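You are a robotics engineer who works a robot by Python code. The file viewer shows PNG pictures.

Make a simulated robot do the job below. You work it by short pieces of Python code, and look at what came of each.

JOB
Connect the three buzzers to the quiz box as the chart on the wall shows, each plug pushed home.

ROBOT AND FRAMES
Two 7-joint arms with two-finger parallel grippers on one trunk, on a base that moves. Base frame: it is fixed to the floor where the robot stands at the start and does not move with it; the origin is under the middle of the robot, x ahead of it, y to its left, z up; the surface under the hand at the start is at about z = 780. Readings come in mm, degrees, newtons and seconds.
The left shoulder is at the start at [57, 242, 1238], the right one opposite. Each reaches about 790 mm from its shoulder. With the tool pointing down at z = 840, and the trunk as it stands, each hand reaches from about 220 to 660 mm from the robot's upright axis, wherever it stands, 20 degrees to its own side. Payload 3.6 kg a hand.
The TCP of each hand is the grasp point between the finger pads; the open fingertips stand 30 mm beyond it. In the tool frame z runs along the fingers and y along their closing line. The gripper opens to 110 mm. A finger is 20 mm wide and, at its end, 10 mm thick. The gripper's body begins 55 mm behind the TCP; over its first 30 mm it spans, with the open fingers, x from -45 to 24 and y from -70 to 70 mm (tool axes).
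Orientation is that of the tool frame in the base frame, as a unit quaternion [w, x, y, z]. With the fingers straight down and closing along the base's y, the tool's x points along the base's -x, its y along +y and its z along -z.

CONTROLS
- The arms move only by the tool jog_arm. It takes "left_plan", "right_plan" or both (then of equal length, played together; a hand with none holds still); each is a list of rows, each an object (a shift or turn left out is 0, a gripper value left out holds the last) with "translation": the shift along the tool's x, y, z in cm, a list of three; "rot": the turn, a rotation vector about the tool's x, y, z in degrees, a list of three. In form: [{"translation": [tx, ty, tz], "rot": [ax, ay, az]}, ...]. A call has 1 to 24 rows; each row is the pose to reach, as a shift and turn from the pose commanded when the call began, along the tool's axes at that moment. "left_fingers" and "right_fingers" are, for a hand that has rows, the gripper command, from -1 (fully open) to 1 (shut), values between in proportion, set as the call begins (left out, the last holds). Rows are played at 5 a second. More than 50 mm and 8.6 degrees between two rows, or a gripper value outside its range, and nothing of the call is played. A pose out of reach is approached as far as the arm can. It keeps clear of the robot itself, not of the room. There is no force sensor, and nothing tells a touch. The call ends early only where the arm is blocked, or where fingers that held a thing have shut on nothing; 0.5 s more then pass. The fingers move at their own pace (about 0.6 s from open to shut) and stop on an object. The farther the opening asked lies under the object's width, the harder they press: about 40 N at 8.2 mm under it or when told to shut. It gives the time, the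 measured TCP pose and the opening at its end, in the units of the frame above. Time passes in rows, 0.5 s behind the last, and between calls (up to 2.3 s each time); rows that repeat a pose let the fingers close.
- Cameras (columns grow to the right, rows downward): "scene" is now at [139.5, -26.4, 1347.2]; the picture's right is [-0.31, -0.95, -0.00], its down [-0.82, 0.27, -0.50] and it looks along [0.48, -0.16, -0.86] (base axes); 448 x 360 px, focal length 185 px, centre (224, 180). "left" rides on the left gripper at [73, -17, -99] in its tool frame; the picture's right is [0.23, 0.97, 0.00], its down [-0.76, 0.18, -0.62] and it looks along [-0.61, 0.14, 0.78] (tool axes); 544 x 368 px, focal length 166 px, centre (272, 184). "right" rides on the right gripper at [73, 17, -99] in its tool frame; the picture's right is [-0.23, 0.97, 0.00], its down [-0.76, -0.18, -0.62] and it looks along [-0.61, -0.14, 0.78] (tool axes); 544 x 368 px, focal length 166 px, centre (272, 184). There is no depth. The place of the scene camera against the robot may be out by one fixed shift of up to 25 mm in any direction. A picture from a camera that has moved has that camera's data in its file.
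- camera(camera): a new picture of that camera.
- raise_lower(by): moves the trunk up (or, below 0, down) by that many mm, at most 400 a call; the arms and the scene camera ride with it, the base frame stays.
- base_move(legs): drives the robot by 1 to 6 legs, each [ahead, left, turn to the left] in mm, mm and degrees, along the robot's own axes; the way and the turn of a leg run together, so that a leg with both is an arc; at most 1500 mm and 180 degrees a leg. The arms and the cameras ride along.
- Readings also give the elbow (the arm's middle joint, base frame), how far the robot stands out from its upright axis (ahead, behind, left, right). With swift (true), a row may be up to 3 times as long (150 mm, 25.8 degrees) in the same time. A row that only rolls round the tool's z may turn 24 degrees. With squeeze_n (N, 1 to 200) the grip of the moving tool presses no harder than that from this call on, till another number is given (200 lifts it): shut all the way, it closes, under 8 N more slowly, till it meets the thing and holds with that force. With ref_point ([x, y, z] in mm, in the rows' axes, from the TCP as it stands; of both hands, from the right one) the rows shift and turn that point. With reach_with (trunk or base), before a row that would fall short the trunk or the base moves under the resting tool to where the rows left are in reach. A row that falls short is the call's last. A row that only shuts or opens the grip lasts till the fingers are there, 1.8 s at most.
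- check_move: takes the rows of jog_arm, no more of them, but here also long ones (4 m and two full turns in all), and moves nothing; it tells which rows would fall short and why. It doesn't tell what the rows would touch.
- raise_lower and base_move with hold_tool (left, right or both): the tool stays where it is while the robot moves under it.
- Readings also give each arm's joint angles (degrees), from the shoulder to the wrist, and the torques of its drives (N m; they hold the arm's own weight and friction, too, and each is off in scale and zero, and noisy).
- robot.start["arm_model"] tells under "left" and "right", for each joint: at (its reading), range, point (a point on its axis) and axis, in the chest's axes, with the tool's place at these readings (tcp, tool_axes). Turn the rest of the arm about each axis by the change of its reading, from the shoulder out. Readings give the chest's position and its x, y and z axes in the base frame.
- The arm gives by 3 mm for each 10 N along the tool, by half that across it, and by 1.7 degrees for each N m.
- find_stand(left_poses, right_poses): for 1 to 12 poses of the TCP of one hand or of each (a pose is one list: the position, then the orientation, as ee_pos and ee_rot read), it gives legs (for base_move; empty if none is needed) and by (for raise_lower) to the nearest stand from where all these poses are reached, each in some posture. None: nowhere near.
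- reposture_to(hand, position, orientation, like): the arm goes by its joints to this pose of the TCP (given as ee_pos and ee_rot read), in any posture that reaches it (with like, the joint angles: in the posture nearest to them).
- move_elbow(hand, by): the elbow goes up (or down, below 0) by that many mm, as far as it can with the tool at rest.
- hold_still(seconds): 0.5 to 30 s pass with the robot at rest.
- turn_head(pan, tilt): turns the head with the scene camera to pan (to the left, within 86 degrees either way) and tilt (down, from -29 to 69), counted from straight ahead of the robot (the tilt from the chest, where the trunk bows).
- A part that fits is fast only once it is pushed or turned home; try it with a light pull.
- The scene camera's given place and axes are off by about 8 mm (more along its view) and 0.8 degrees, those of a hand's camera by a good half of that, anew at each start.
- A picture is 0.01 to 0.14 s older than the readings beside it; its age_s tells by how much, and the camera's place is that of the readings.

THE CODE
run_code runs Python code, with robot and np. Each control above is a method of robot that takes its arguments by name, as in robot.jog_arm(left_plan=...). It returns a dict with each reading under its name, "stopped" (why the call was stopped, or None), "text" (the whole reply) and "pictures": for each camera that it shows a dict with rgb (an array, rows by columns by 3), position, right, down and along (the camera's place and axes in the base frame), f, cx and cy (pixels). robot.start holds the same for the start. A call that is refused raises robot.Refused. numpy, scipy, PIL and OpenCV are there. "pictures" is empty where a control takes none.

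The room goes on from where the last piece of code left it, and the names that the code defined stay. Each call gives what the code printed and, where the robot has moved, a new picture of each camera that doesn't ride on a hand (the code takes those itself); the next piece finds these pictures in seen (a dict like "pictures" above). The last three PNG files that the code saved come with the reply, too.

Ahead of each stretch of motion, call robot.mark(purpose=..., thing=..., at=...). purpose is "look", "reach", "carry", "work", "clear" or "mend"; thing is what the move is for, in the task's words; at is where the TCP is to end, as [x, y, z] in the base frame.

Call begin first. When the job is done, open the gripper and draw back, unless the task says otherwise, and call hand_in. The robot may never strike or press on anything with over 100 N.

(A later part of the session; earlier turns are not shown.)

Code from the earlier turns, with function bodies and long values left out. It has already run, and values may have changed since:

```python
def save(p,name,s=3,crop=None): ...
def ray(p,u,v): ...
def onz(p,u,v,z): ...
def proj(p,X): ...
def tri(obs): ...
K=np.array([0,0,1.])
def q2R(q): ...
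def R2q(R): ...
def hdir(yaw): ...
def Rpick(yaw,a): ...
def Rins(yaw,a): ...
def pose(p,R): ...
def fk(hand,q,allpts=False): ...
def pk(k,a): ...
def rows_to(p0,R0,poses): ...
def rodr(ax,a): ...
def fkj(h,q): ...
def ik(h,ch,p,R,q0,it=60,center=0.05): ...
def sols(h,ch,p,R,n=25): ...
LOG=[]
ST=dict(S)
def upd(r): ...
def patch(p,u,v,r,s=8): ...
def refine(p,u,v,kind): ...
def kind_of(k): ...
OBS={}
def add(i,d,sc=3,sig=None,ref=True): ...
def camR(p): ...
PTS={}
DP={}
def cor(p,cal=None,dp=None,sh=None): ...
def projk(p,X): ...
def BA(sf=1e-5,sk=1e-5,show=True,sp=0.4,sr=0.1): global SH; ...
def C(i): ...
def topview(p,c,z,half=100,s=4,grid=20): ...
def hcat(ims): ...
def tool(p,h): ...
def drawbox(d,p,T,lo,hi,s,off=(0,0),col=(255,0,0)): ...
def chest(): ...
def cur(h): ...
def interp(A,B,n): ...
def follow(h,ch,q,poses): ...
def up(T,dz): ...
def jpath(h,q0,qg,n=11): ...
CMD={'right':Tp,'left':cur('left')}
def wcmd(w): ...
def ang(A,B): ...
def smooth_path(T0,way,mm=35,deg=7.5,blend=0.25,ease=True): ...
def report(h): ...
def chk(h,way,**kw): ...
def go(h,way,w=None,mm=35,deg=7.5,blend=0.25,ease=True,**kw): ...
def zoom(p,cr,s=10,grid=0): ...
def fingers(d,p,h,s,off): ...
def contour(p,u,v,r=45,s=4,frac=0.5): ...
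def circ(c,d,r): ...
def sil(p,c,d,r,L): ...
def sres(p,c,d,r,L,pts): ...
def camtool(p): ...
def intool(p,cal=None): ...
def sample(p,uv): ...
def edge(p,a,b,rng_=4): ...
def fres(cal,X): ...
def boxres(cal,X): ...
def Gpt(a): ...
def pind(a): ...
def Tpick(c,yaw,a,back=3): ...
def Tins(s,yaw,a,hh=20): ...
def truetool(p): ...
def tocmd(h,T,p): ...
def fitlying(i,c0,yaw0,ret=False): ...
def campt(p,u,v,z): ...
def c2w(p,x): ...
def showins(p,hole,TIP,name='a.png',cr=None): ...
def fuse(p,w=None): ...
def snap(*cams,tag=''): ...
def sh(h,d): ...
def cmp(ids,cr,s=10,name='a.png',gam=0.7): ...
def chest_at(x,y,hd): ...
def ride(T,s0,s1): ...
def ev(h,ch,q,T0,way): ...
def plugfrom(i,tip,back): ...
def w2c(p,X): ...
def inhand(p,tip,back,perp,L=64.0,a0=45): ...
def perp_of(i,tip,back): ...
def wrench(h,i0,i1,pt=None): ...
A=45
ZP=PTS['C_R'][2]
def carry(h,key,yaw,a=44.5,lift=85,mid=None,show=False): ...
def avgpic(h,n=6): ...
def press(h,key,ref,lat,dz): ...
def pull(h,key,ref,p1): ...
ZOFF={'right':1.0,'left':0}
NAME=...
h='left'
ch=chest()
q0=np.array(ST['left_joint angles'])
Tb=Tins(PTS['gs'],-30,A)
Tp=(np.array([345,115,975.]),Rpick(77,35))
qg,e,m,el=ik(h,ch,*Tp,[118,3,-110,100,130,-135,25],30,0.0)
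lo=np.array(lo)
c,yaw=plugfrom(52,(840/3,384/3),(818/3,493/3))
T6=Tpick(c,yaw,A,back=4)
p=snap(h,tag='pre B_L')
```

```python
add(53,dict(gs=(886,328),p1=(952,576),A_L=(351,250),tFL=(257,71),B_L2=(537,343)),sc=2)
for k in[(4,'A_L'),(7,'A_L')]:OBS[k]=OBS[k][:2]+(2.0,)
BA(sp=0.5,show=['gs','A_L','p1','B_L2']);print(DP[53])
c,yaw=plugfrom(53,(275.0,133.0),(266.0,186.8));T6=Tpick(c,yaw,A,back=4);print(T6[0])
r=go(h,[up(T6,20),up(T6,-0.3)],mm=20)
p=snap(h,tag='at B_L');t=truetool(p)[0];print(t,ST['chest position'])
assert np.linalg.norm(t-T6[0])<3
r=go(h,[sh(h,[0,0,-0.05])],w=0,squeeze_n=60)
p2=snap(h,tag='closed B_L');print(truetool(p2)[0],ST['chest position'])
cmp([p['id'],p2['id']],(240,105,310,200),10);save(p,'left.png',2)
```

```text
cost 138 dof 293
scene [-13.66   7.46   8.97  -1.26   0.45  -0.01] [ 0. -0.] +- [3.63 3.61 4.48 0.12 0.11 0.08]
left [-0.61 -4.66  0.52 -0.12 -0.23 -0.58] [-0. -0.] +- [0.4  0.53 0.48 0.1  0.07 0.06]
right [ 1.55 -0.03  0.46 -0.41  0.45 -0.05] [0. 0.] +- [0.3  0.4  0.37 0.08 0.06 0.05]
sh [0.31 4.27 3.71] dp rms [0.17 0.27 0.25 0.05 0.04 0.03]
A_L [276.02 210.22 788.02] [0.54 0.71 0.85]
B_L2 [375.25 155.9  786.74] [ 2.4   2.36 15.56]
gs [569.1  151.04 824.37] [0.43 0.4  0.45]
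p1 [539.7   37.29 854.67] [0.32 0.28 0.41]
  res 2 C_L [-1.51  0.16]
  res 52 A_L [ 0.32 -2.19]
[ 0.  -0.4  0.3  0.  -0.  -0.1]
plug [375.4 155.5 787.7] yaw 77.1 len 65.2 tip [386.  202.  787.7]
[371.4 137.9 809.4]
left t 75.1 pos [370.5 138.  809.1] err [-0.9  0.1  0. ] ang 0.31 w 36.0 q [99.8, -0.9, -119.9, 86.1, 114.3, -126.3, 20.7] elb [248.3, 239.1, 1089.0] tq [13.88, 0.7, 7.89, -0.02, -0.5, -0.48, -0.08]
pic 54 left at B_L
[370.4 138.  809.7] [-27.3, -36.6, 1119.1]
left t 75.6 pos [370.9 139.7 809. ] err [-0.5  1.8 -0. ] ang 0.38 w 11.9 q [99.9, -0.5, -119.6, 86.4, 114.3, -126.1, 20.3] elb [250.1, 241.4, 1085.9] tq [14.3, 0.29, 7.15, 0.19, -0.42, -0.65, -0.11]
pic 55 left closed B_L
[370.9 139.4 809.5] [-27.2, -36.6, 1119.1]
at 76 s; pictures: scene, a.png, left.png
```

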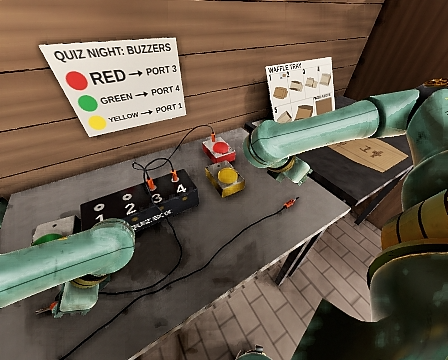

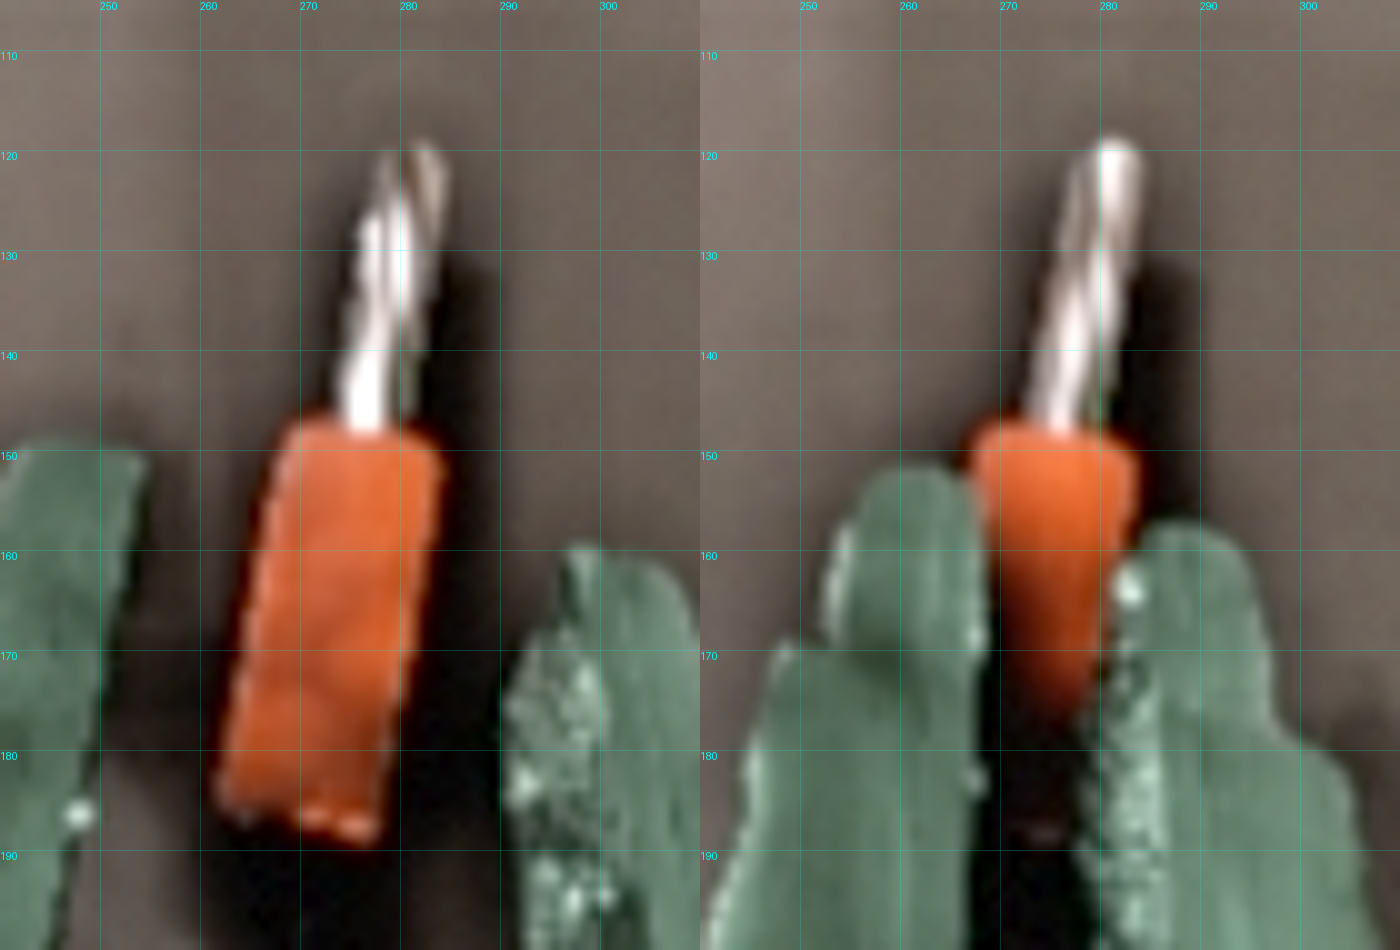

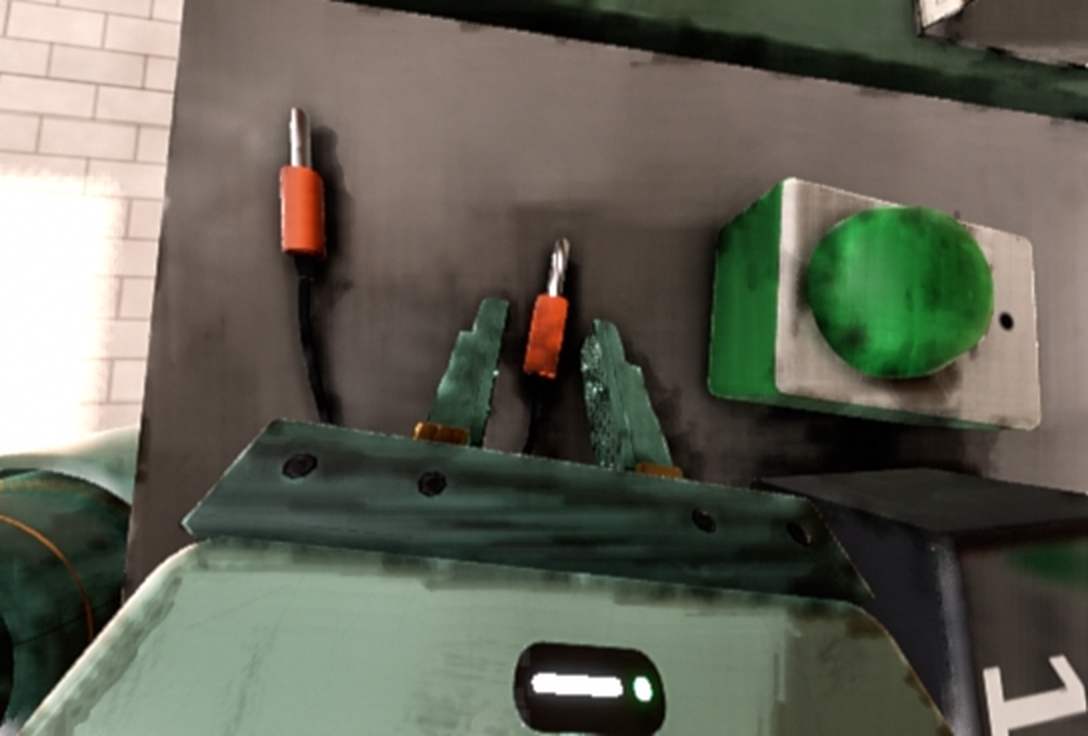

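```python
add(54,dict(gs=(1007,321)),sc=2)
Tb,way=carry(h,'gs',-48,a=45,lift=105,show=True)
assert chk(h,way+[Tb],mm=45,deg=8.4)
robot.mark(purpose='carry',thing="plug to the green buzzer's socket",at=[float(v) for v in Tb[0]])
way[-1]=up(Tb,40)
r=go(h,way,mm=36,deg=8)
p=snap(h,tag='hover gs');print(ST['chest position'],truetool(p)[0]-CMD[h][0],proj(cor(p),PTS['gs']))
cmp([55,p['id']],(245,80,315,205),8);save(p,'left.png',2)
```

```text
[373.3 138.2 827.4] wrist [344.   10.  964.6] cam [352.8 131.2 968.9] tip [387.2 201.3 804.4]
[381.7 139.5 898.5] wrist [ 354.5   23.9 1046.8] cam [ 357.7  145.2 1039.5] tip [393.4 200.7 869.7]
[404.7 143.2 918.2] wrist [ 378.9   57.9 1086. ] cam [ 371.3  174.9 1053.8] tip [412.5 198.2 877.9]
[431.8 147.5 923.3] wrist [ 402.6  101.1 1105.2] cam [ 385.2  205.7 1045.5] tip [436.8 192.1 871.3]
[458.9 151.9 928.4] wrist [ 421.2  145.9 1114.5] cam [ 397.5  230.8 1030.7] tip [463.1 183.4 867.5]
[486.1 156.2 933.4] wrist [ 435.3  189.3 1113.5] cam [ 409.1  248.9 1010.8] tip [491.4 173.  867.1]
[513.2 160.5 938.5] wrist [ 445.9  228.3 1102.7] cam [421.4 258.8 987.6] tip [521.7 162.  870.4]
[539.9 164.8 941. ] wrist [ 454.4  259.5 1081.7] cam [435.3 260.3 961.6] tip [553.2 151.9 874.9]
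[554.6 167.2 904.5] wrist [ 464.7  267.  1038.9] cam [447.3 260.9 918.7] tip [569.1 151.  839.4]
17 rows: every row is in reach
left t 79.6 pos [555.6 168.1 900.1] err [1.  0.9 0.6] ang 0.10 w 11.9 q [82.0, 23.9, -67.3, 65.8, 104.4, -63.1, -11.9] elb [189.5, 363.0, 1022.3] tq [18.0, 0.74, 7.92, 3.03, -0.06, 0.84, -0.03]
pic 56 left hover gs
[-27.3, -36.4, 1119.5] [0.7 0.7 0.8] [281.8 107.4]
at 80 s; pictures: scene, a.png, left.png
```

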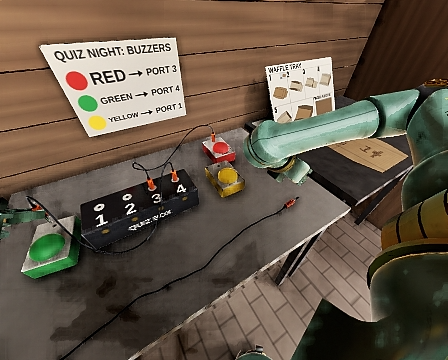

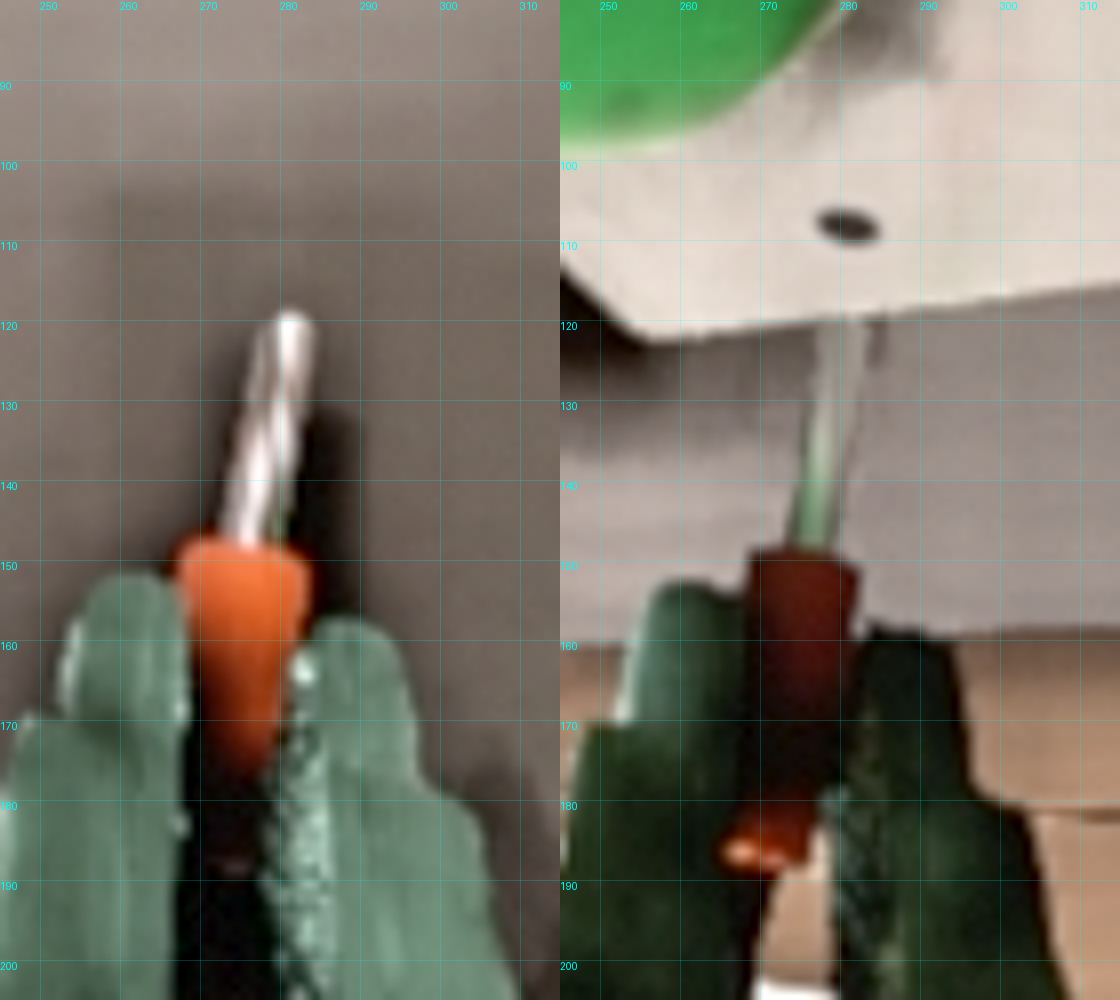

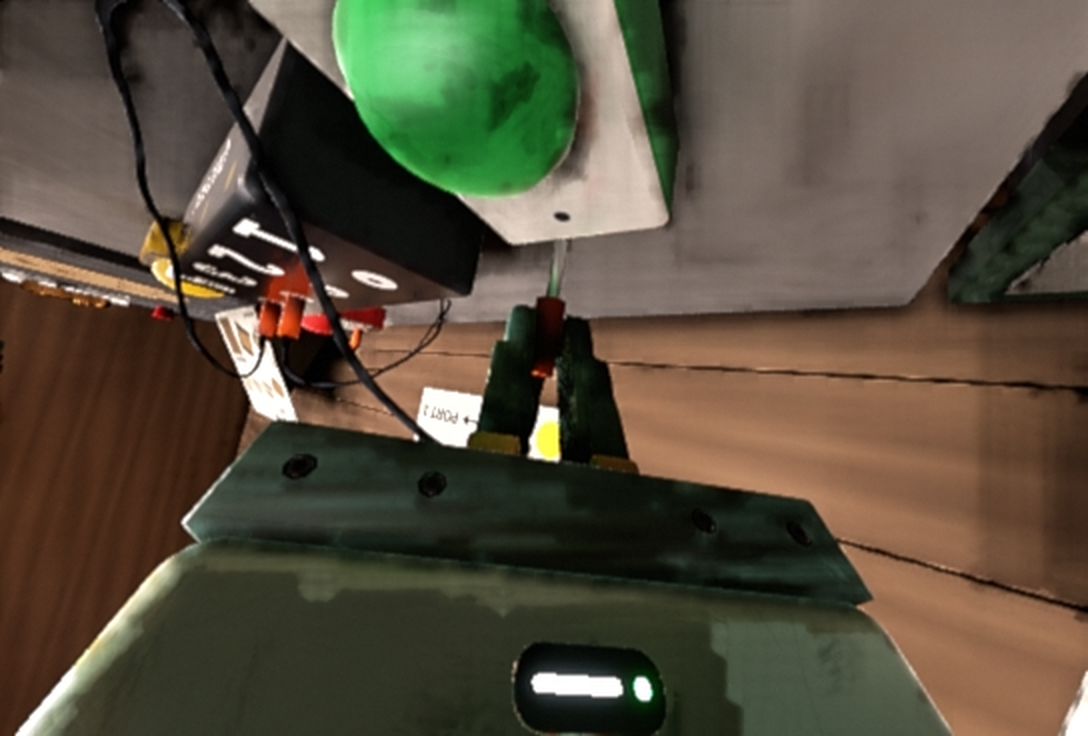

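```python
add(56,dict(gs=(562,216.6),p1=(374,280)),sc=2)
BA(sp=0.5,show=['gs','p1']);print(DP[56],DP[54])
pe=perp_of(54,(281.7,119.0),(270.0,187.7));inhand(LOG[55],(281.3,119.0),188.0,pe)
z=w2c(LOG[54],onz(C(54),281.7,119.0,ZP))[2];print(z)
TIP=campt(LOG[56],281.3,119.0,z+0.8);tw=c2w(LOG[56],TIP);d=PTS['gs']-tw;print(d,'true-cmd',truetool(LOG[56])[0]-CMD[h][0])
assert np.linalg.norm(d[:2])<4
robot.mark(purpose='work',thing=NAME['gs'],at=[float(v) for v in CMD[h][0]+d-K*30])
r=go(h,[sh(h,d+K*4.5)],mm=7,blend=0,ease=False)
p=snap(h,tag='near gs');print(c2w(p,TIP)-PTS['gs'],proj(cor(p),PTS['gs']))
def near(p,key):
    uv=refine(p,*proj(cor(p),PTS[key]),'dark');H=onz(cor(p),*uv,PTS[key][2]);tw=c2w(p,TIP);print('hole px',uv,'plane est',H-tw)
    OBS[(p['id'],key)]=(*uv,0.25);BA(sp=0.5,show=False);d=PTS[key]-c2w(p,TIP);print('BA est',d)
    u,v=[int(x) for x in uv];q=dict(p);im,dr=zoom(q,(u-20,v-12,u+20,v+45),16,5);tw=c2w(p,TIP)
    for X,col in((tw,(255,255,0)),(np.r_[tw[:2],PTS[key][2]],(255,0,255))):
        a=(proj(cor(p),X)-(u-20,v-12))*16;dr.ellipse([a[0]-3,a[1]-3,a[0]+3,a[1]+3],fill=col)
    im.save('a.png');return d
d=near(p,'gs')
```

```text
cost 140 dof 299
scene [-13.58   7.34   9.03  -1.25   0.46  -0.01] [ 0. -0.] +- [3.63 3.61 4.47 0.12 0.11 0.08]
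left [-0.55 -4.83  0.43 -0.14 -0.24 -0.57] [-0. -0.] +- [0.37 0.47 0.41 0.1  0.06 0.06]
right [ 1.6   0.04  0.34 -0.41  0.44 -0.04] [0. 0.] +- [0.29 0.39 0.35 0.08 0.06 0.05]
sh [0.25 4.43 3.67] dp rms [0.17 0.26 0.24 0.05 0.03 0.03]
gs [568.96 150.78 824.67] [0.37 0.31 0.36]
p1 [539.62  37.16 854.92] [0.29 0.27 0.36]
  res 2 C_L [-1.52  0.16]
  res 52 A_L [ 0.33 -2.17]
[ 0.2 -0.3 -0.1  0.   0.   0. ] [-0.1 -0.2  0.1  0.  -0.  -0. ]
len 64.5 g [-5.8  1.  25.1]
in hand [-6.1 24.8 43.4  0.2] tip cam [  8.5 -59.2 151.6] res [-0.1 -0.   0.   0.   0.2]
153.31250023469056
[-1.9 -0.8 -9.7] true-cmd [0.7 0.9 0.4]
left t 80.1 pos [552.2 167.2 894.3] err [-0.5  0.9  0. ] ang 0.25 w 11.9 q [81.3, 24.2, -67.5, 66.5, 103.7, -62.3, -11.9] elb [191.1, 366.7, 1020.0] tq [17.61, 1.48, 8.26, 2.74, 0.04, 0.88, -0.12]
pic 57 left near gs
[-0.5 -0.4  4.3] [282.7 114.9]
hole px (np.float64(281.9316443816882), np.float64(113.4919879988938)) plane est [-1.7  1.1 -4.3]
cost 144 dof 301
BA est [-0.5  0.1 -5.1]
at 80 s; pictures: scene, a.png
```

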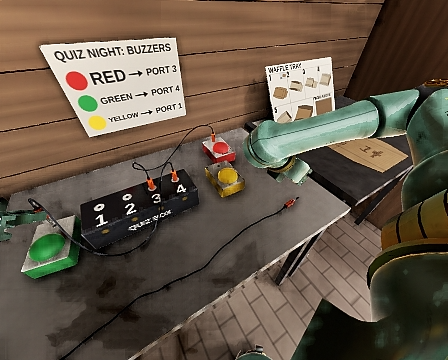

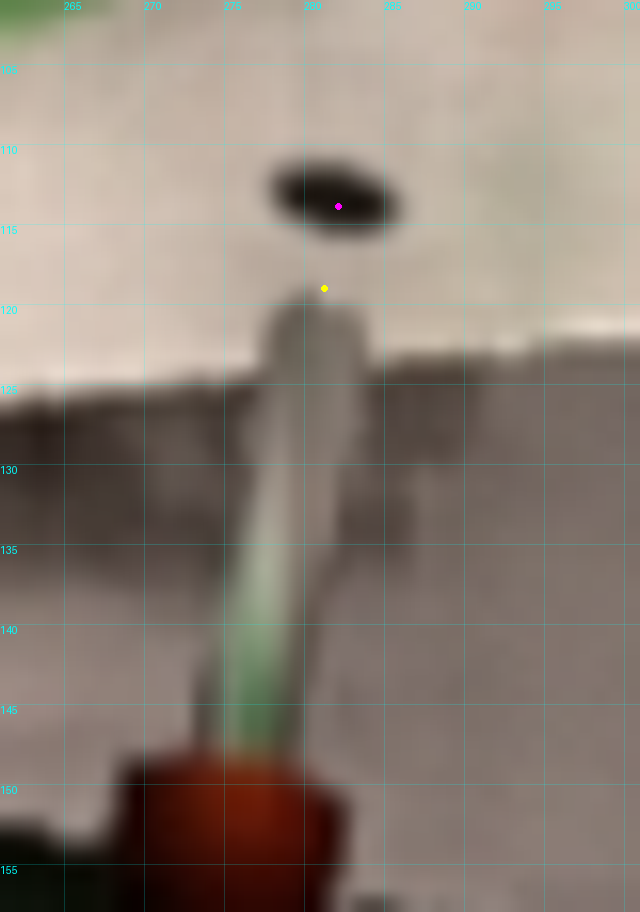

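```python
r=go(h,[sh(h,[-.3,.2,-11.5])],mm=6,blend=0,ease=False)
p=snap(h,tag='start in gs');print(ST['chest position'],c2w(p,TIP)-PTS['gs']);wrench(h,57,p['id']);wrench(h,56,p['id'])
showins(p,PTS['gs'],TIP)
```

```text
left t 80.8 pos [552.8 167.1 883.8] err [0.4 0.6 1. ] ang 0.37 w 11.9 q [80.2, 23.9, -67.4, 65.9, 103.1, -61.4, -13.1] elb [188.4, 363.7, 1012.6] tq [17.42, 0.46, 8.08, 2.67, 0.13, 0.68, 0.0]
pic 58 left start in gs
[-27.2, -36.5, 1119.4] [ 0.2 -0.5 -6.3]
plug F [-1.62  1.45  1.09] res [ 0.12 -0.15 -0.   -0.2   0.05 -0.38  0.12]
cam F [-1.29  1.37  0.99] res [ 0.08 -0.19 -0.08 -0.25  0.01 -0.43  0.11]
body F [-2.1   1.5   1.11] res [ 0.07 -0.11 -0.   -0.16  0.07 -0.37  0.13]
plug F [-0.98  0.45  1.02] res [-0.2  -0.07  0.41 -0.22  0.26 -0.19  0.04]
cam F [-0.7   0.28  1.16] res [-0.14 -0.1   0.37 -0.27  0.21 -0.23  0.07]
body F [-1.33  0.37  1.16] res [-0.18 -0.08  0.4  -0.17  0.25 -0.21  0.05]
at 81 s; pictures: scene, a.png
```

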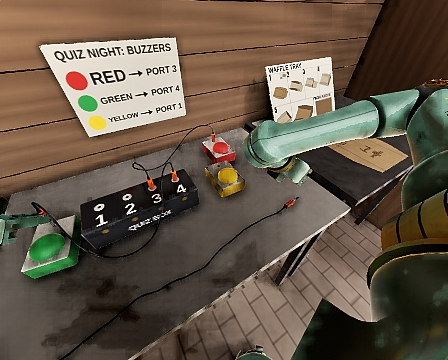

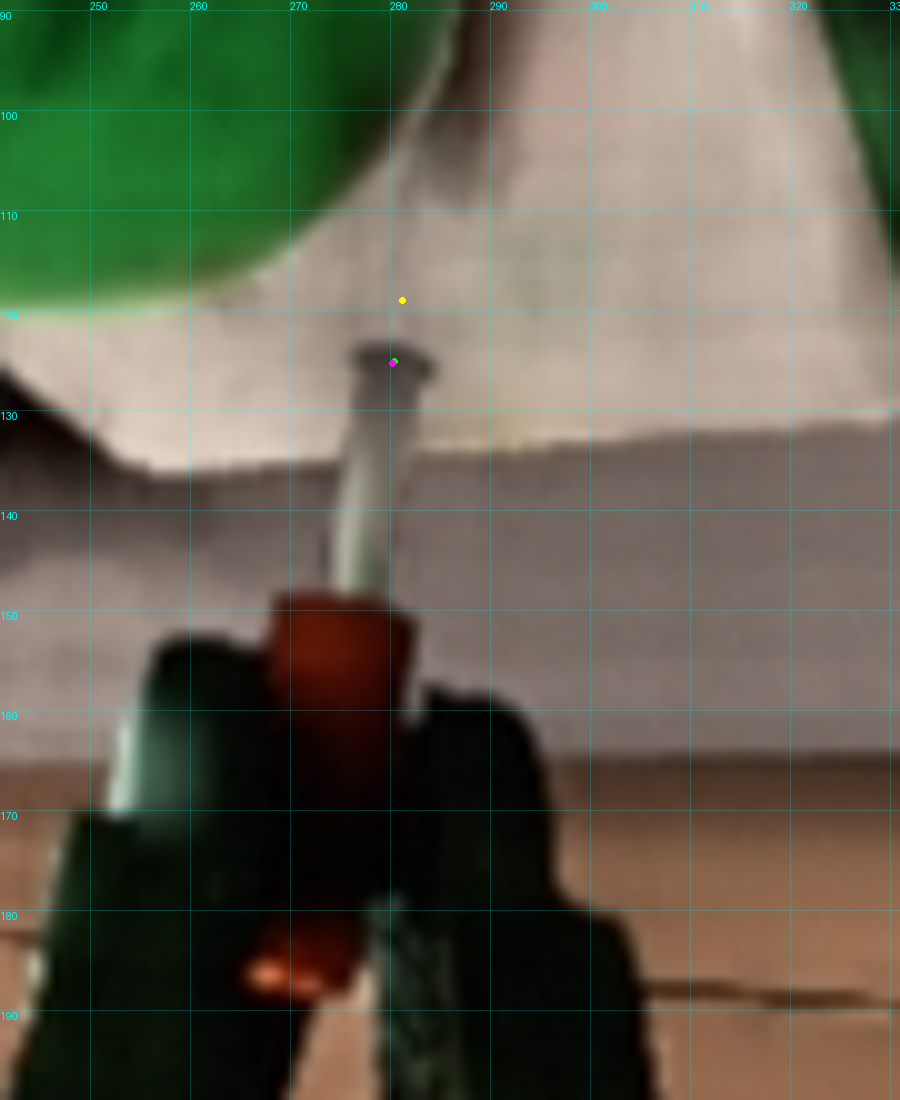

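```python
ZOFF['left']=0.8
press('left','gs',57,-hdir(-48)*0.9,30.5)
```

```text
left t 82.2 pos [552.8 166.9 859.3] err [ 1.  -0.3  7. ] ang 0.69 w 11.9 q [77.3, 23.1, -66.5, 63.8, 102.1, -58.6, -17.1] elb [185.1, 355.0, 1002.4] tq [9.28, 1.06, 3.2, 1.98, -0.41, -1.09, -0.07]
pic 59 left home gs
[-28.1, -36.7, 1119.8] [  0.7  -0.8 -30.2]
plug F [ 4.72  1.76 11.11] res [-0.16  0.02  0.22  0.17 -0.34 -0.   -0.01]
cam F [ 8.28  1.46 12.82] res [ 0.38 -0.5  -0.86  0.2  -0.91 -1.58 -0.46]
body F [ 7.3   1.71 12.02] res [ 0.2  -0.16 -0.18 -0.   -0.56 -0.69 -0.11]
left t 82.8 pos [552.9 166.6 859.6] err [ 1.1 -0.6 -1.4] ang 0.12 w 11.9 q [77.7, 23.2, -66.8, 64.3, 101.9, -59.3, -16.0] elb [189.1, 358.9, 1003.6] tq [18.03, -0.1, 8.32, 3.12, 0.23, 0.8, -0.07]
pic 60 left pull gs
[-26.1, -36.6, 1120.4] [ -0.2  -0.9 -30.3]
plug F [-1.61  2.12  0.19] res [ 0.2  -0.17 -0.11 -0.19 -0.02 -0.43  0.05]
cam F [-1.61  2.28 -0.07] res [ 0.1  -0.17 -0.15 -0.16 -0.01 -0.43 -0.02]
body F [-2.11  2.32  0.1 ] res [ 0.11 -0.1  -0.07 -0.15  0.05 -0.37  0.05]
at 83 s; pictures: scene, a.png
```

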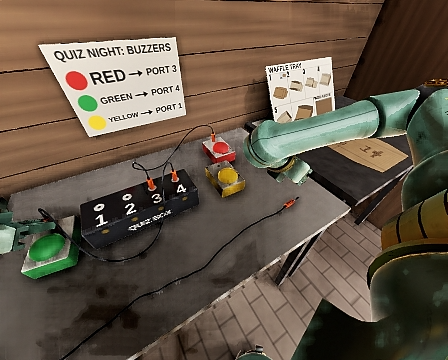

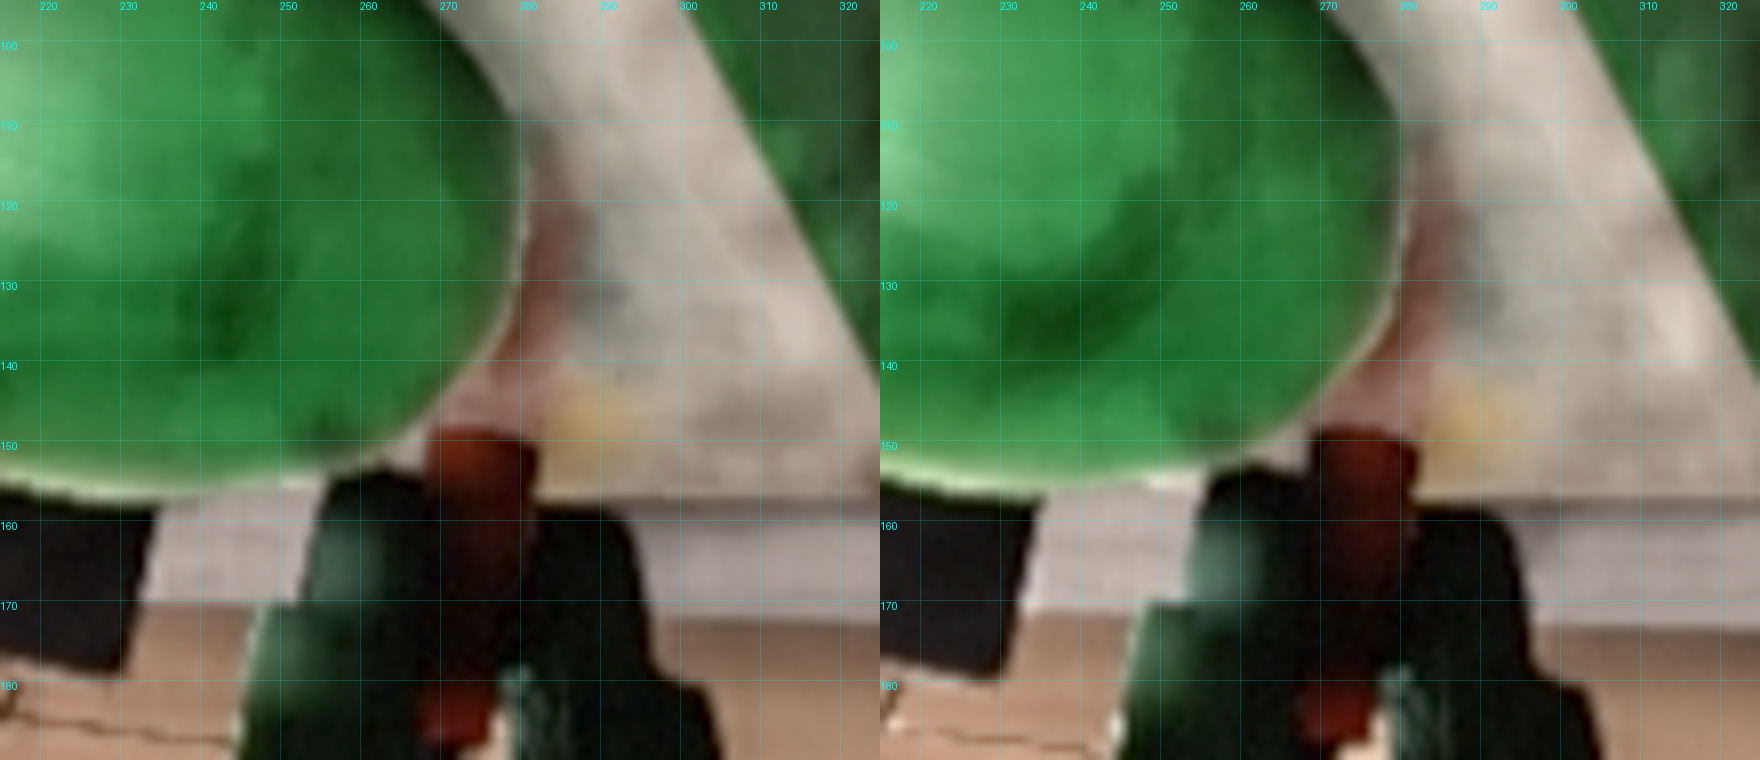

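```python
r=go(h,[sh(h,[0,0,2.0])],mm=6,blend=0,ease=False)
p=snap(h,tag='pull gs');print(ST['chest position'],c2w(p,TIP)-PTS['gs']);wrench(h,57,p['id'])
cmp([59,p['id']],(215,95,325,190),8);save(p,'left.png',2)
```

```text
left t 83.4 pos [550.7 166.2 861.2] err [-1.1 -1.  -1.8] ang 0.17 w 11.9 q [77.9, 23.3, -67.0, 64.6, 101.9, -59.7, -15.5] elb [186.1, 359.0, 1004.5] tq [20.2, 0.75, 10.35, 3.57, 0.22, 1.79, -0.04]
pic 61 left pull gs
[-26.3, -36.5, 1120.5] [ -1.5  -1.  -29. ]
plug F [-1.92  0.76 -3.81] res [-0.2   0.05  0.25  0.06 -0.04  0.1   0.09]
cam F [-2.8   1.16 -4.5 ] res [-0.33  0.23  0.63  0.09  0.13  0.61  0.12]
body F [-2.36  0.89 -4.31] res [-0.32  0.09  0.44  0.09  0.06  0.4   0.11]
at 83 s; pictures: scene, a.png, left.png
```

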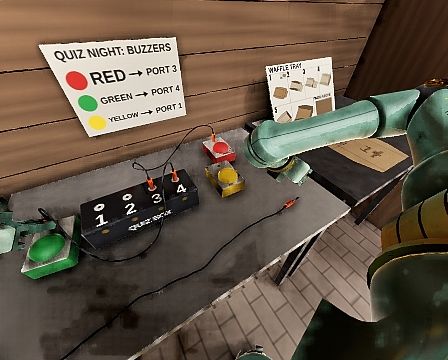

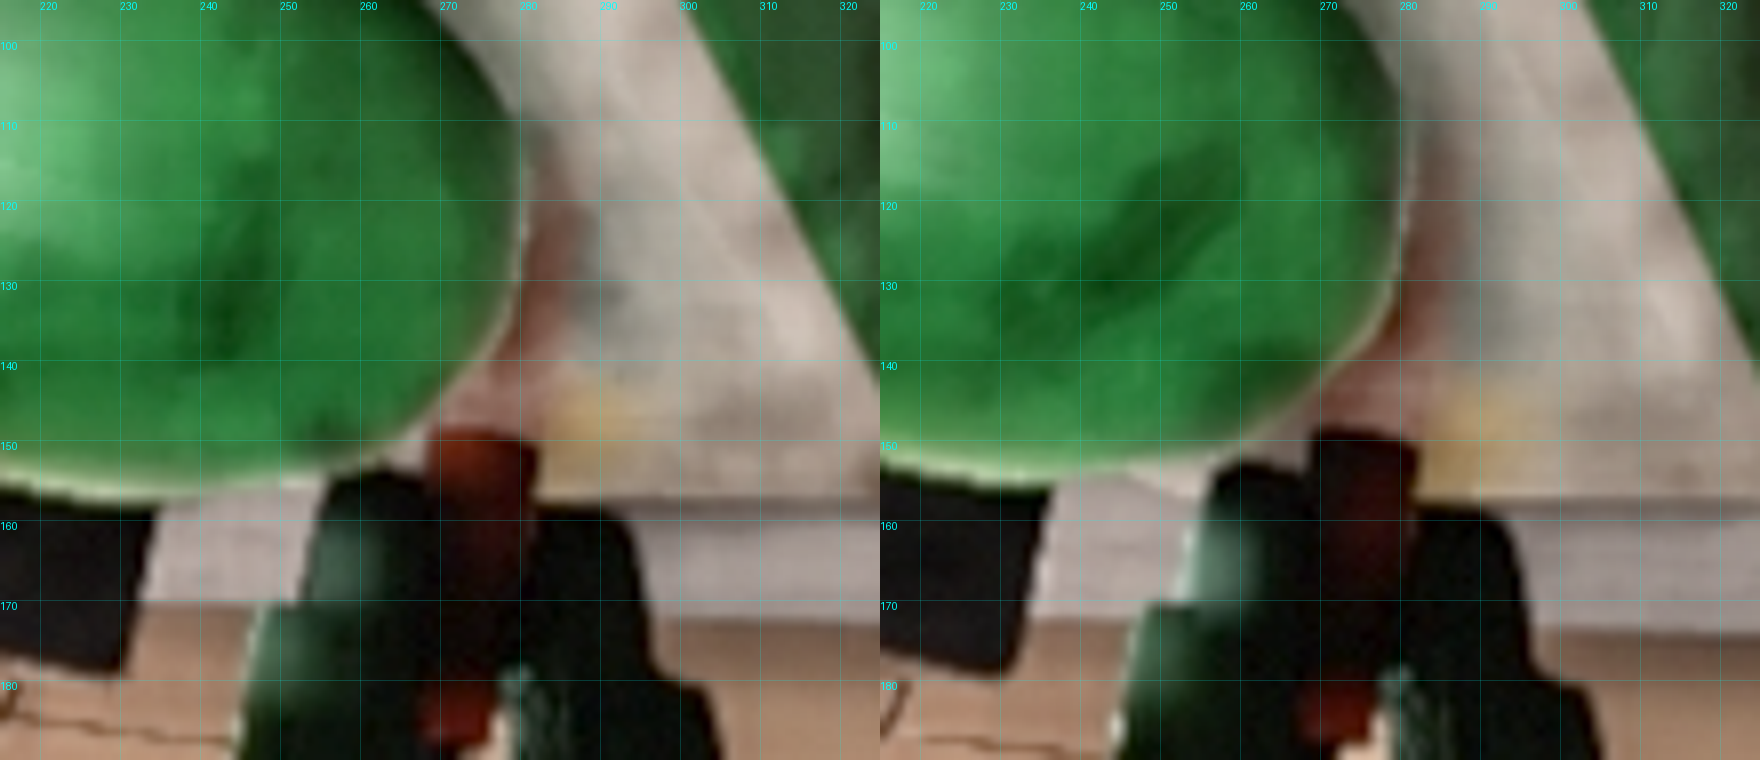

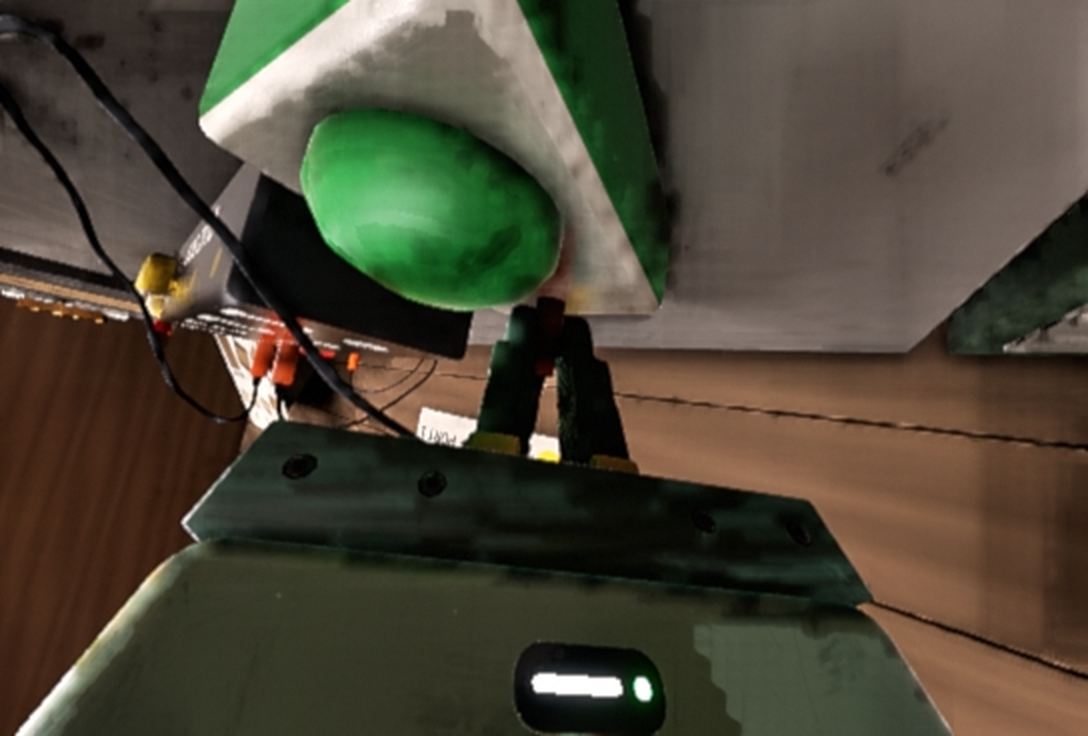

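```python
robot.mark(purpose='clear',thing="plug in the green buzzer",at=[float(v) for v in CMD[h][0]-K*4])
r=go(h,[sh(h,[0,0,-4])],mm=6,blend=0,ease=False)
r=go(h,[sh(h,[0,0,0.05])],w=36)
T8=Tpick(PTS['A_L'],91,A,back=4)
Wa=(CMD[h][0]-hdir(-48)*50+K*55,CMD[h][1]);Wc=(T8[0]+np.array([20,5,105]),T8[1])
way=[Wa,Wc,(T8[0]+np.array([0,-3,45]),T8[1])]
for p_,R_ in smooth_path(CMD[h],way,mm=42,deg=8.2)[::2]: print(p_,'wrist',p_-R_[:,2]*190,'cam',p_+R_@np.array([90,-17,-110]),'tip',p_+R_[:,2]*30)
robot.mark(purpose='reach',thing="plug of the near lead, for port 1",at=[float(v) for v in T8[0]])
r=go(h,way,mm=42,deg=8.2)
p=snap(h,tag='pre A_L');print(truetool(p)[0]-CMD[h][0]);save(p,'left.png',2);cmp([p['id']],(215,95,335,205),9);save(snap('scene',tag='green done'),'scene.png',3)
```

```text
left t 83.9 pos [552.2 166.7 859.7] err [ 0.4 -0.5  0.7] ang 0.09 w 11.9 q [77.7, 23.0, -66.8, 64.0, 102.0, -59.5, -16.0] elb [186.2, 360.3, 1005.4] tq [17.55, 1.82, 8.95, 3.01, 0.0, 1.05, -0.23]
left t 84.5 pos [552.2 165.7 860.2] err [ 0.4 -1.5  1.1] ang 0.09 w 35.7 q [77.6, 23.0, -66.7, 64.0, 102.0, -59.5, -16.2] elb [189.9, 355.9, 1002.3] tq [17.39, 1.28, 7.83, 2.68, 0.05, 0.76, -0.04]
[542.9 177.1 873.6] wrist [ 453.   276.9 1008. ] cam [435.6 270.8 887.8] tip [557.1 161.3 852.4]
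[507.3 203.4 913.2] wrist [ 424.4  294.9 1057.6] cam [403.4 298.7 937.9] tip [520.4 188.9 890.4]
[471.6 202.8 914.1] wrist [ 410.2  263.6 1083.3] cam [380.  297.2 970.4] tip [481.3 193.2 887.4]
[436.  201.6 914.2] wrist [ 395.1  224.6 1098.3] cam [ 359.2  286.5 1000. ] tip [442.4 197.9 885.1]
[400.3 200.4 914.2] wrist [ 377.2  181.6 1101.9] cam [ 339.7  267.9 1024.9] tip [404.  203.3 884.6]
[364.7 199.2 914.3] wrist [ 355.3  137.7 1093.8] cam [ 320.4  242.6 1043.3] tip [366.2 208.9 885.9]
[329.  197.9 914.3] wrist [ 328.4   96.  1074.7] cam [ 300.1  212.4 1053.8] tip [329.1 214.  889. ]
[295.2 195.5 903.4] wrist [ 297.5   63.3 1039.9] cam [ 277.6  183.2 1044.9] tip [294.8 216.3 881.8]
[276.5 188.8 854.4] wrist [278.8  54.5 988.7] cam [259.7 174.4 995.8] tip [276.1 210.1 833.2]
left t 88.4 pos [275.8 188.1 853.8] err [-0.7 -0.7 -0.6] ang 0.28 w 35.7 q [110.6, 8.7, -123.2, 110.1, 131.8, -128.3, 44.7] elb [238.8, 293.5, 1147.2] tq [13.26, 1.55, 7.56, 0.74, -0.23, -0.36, -0.12]
pic 62 left pre A_L
[-0.1 -1.  -1. ]
pic 63 scene green done
at 88 s; pictures: scene, left.png, a.png, scene.png
```

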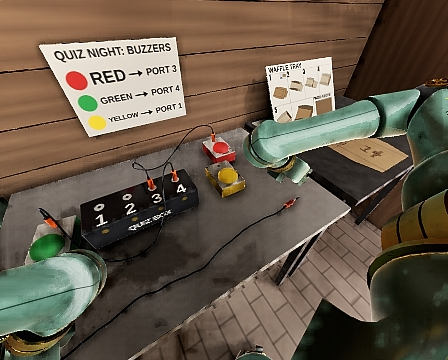

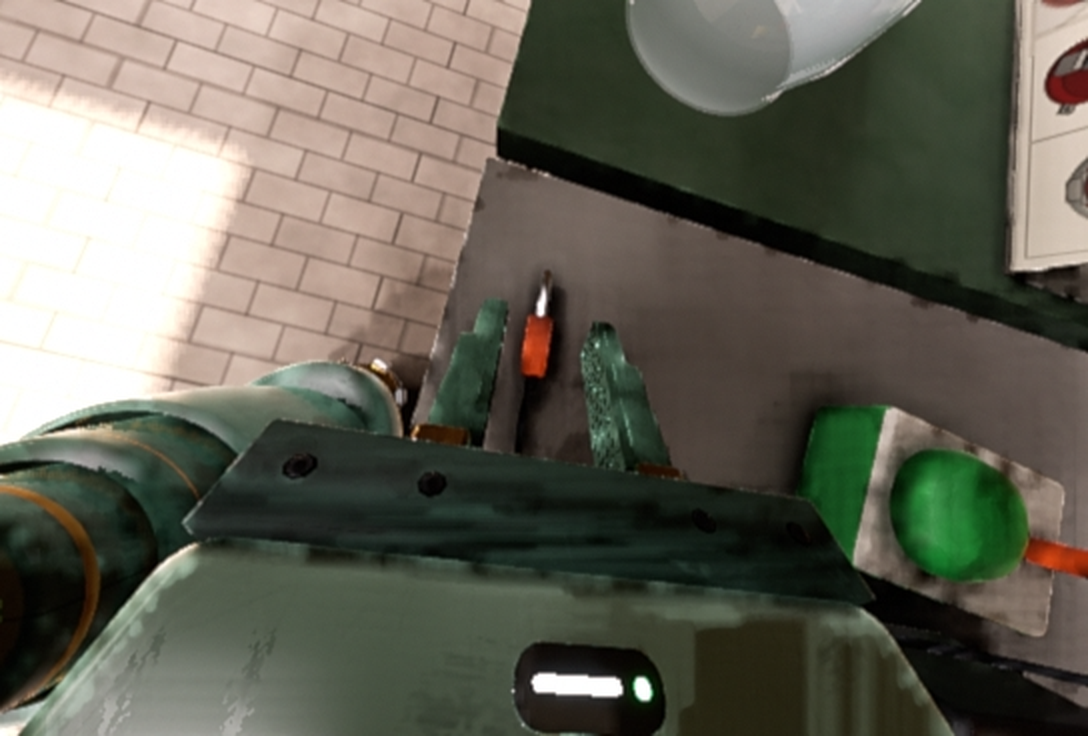

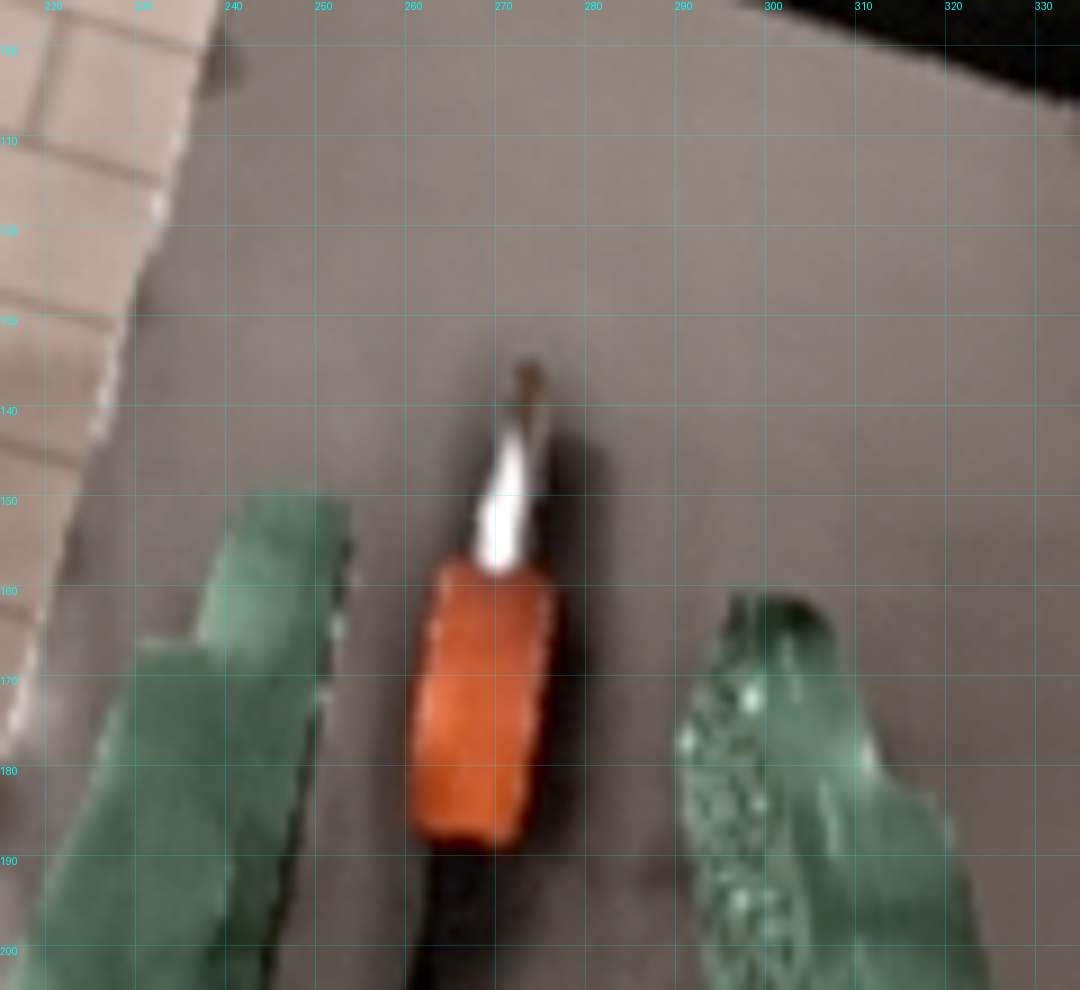

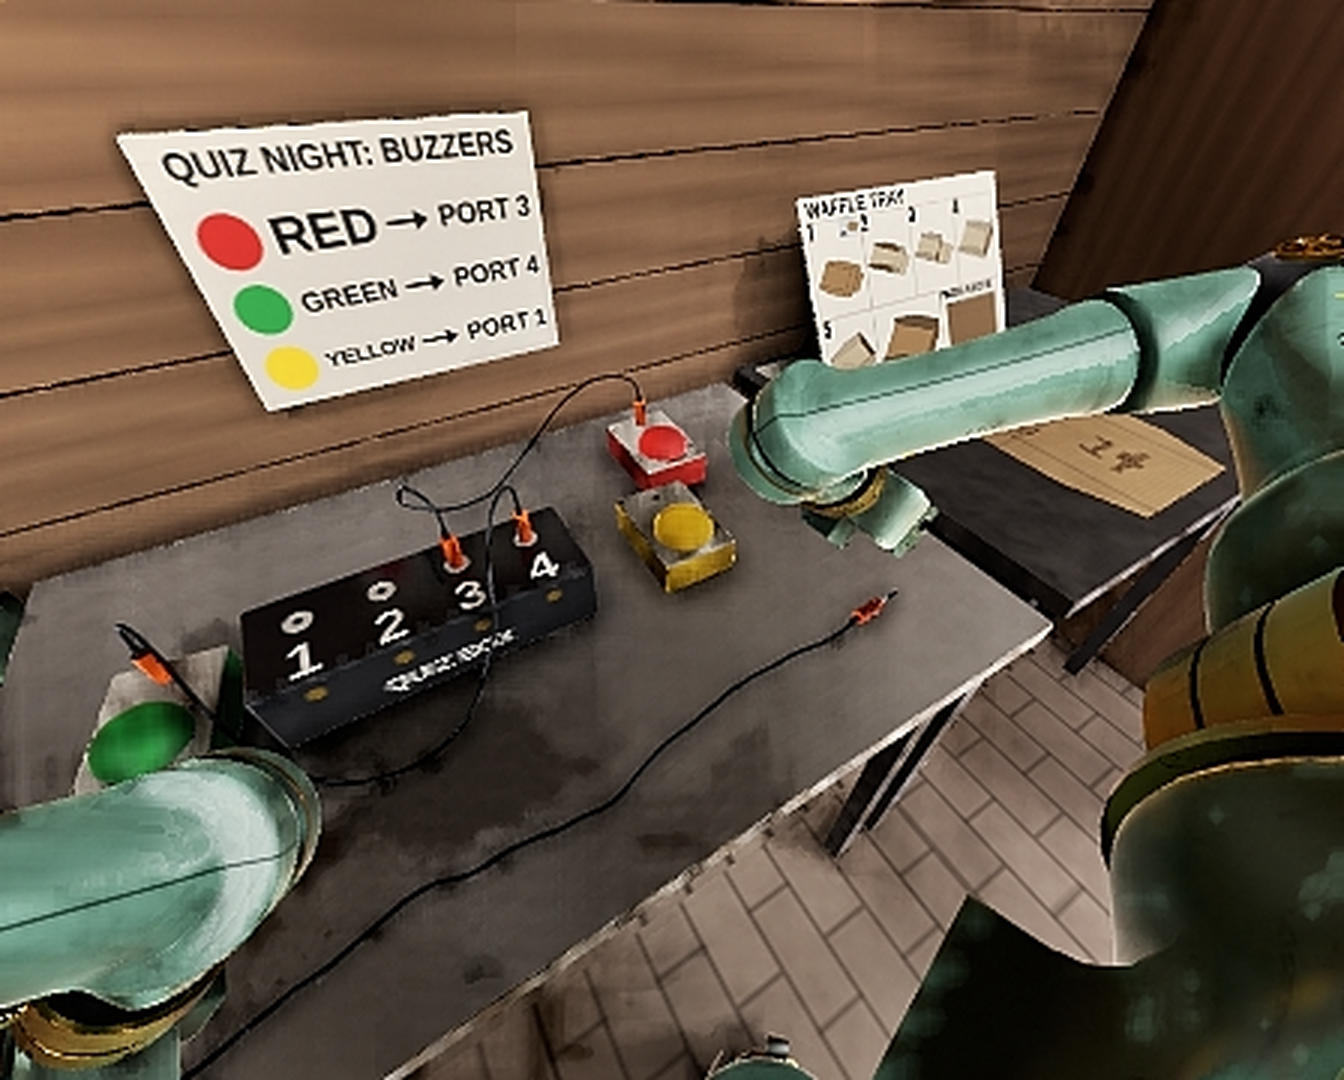

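```python
c,yaw=plugfrom(62,(273.7,134.6),(266.4,188.9));T8=Tpick(c,yaw,A,back=4);print(T8[0])
r=go(h,[up(T8,20),up(T8,-0.3)],mm=20)
p=snap(h,tag='at A_L');t=truetool(p)[0];print(t,ST['chest position'])
assert np.linalg.norm(t-T8[0])<3
r=go(h,[sh(h,[0,0,-0.05])],w=0)
p2=snap(h,tag='closed A_L');print(truetool(p2)[0],ST['chest position'])
cmp([p['id'],p2['id']],(240,105,310,200),10)
Tb,way=carry(h,'p1',-25,a=45,lift=100,show=True);chk(h,way+[Tb],mm=45,deg=8.4)
```

```text
plug [278.1 208.1 787.7] yaw 93.6 len 64.8 tip [275.1 255.4 787.7]
[279.2 190.  809.4]
left t 89.5 pos [279.9 190.4 809.4] err [0.7 0.4 0.3] ang 0.18 w 35.7 q [104.0, 7.8, -124.8, 104.1, 126.4, -126.1, 44.0] elb [242.1, 292.2, 1108.9] tq [13.89, 1.14, 7.1, 1.36, -0.27, -0.34, -0.16]
pic 64 left at A_L
[279.5 189.7 809.4] [-27.0, -36.4, 1119.2]
left t 90.1 pos [280.3 190.4 809.9] err [1.1 0.4 0.9] ang 0.13 w 11.9 q [104.1, 7.8, -124.8, 104.1, 126.4, -126.1, 43.9] elb [242.1, 292.2, 1108.9] tq [13.7, 0.55, 7.46, 0.88, -0.2, -0.4, -0.09]
pic 65 left closed A_L
[280.2 189.8 809.5] [-27.0, -36.5, 1119.2]
[281.9 188.4 827.6] wrist [290.1  57.3 964.8] cam [264. 176. 969.] tip [277.3 252.9 804.5]
[294.  181.2 898. ] wrist [ 300.3   63.4 1046.9] cam [ 267.8  180.2 1038.7] tip [287.5 243.  868.9]
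[325.5 162.4 918.8] wrist [ 323.5   74.4 1087.2] cam [ 280.7  183.  1053.2] tip [316.8 216.8 877.9]
[360.9 141.2 929.7] wrist [ 343.4   88.  1111.3] cam [ 294.4  181.  1050.1] tip [352.5 185.  877.5]
[396.3 120.1 940.6] wrist [ 357.6  101.  1125.7] cam [ 308.4  172.7 1040.6] tip [391.1 151.3 879.7]
[431.7  99.  951.5] wrist [ 368.   110.8 1130.1] cam [ 324.5  157.1 1026.4] tip [432.3 116.8 885.2]
[467.1  77.8 962.4] wrist [ 376.3  115.  1125.1] cam [ 344.1  133.9 1009.4] tip [475.7  82.4 894.4]
[501.9  57.1 970. ] wrist [ 385.2  111.4 1109.8] cam [368.1 104.  989.6] tip [519.6  50.  904.1]
[519.9  46.3 934.9] wrist [ 398.1  103.1 1069.3] cam [384.5  90.7 949.1] tip [539.5  37.2 869.8]
17 rows: every row is in reach
at 90 s; pictures: scene, a.png
```

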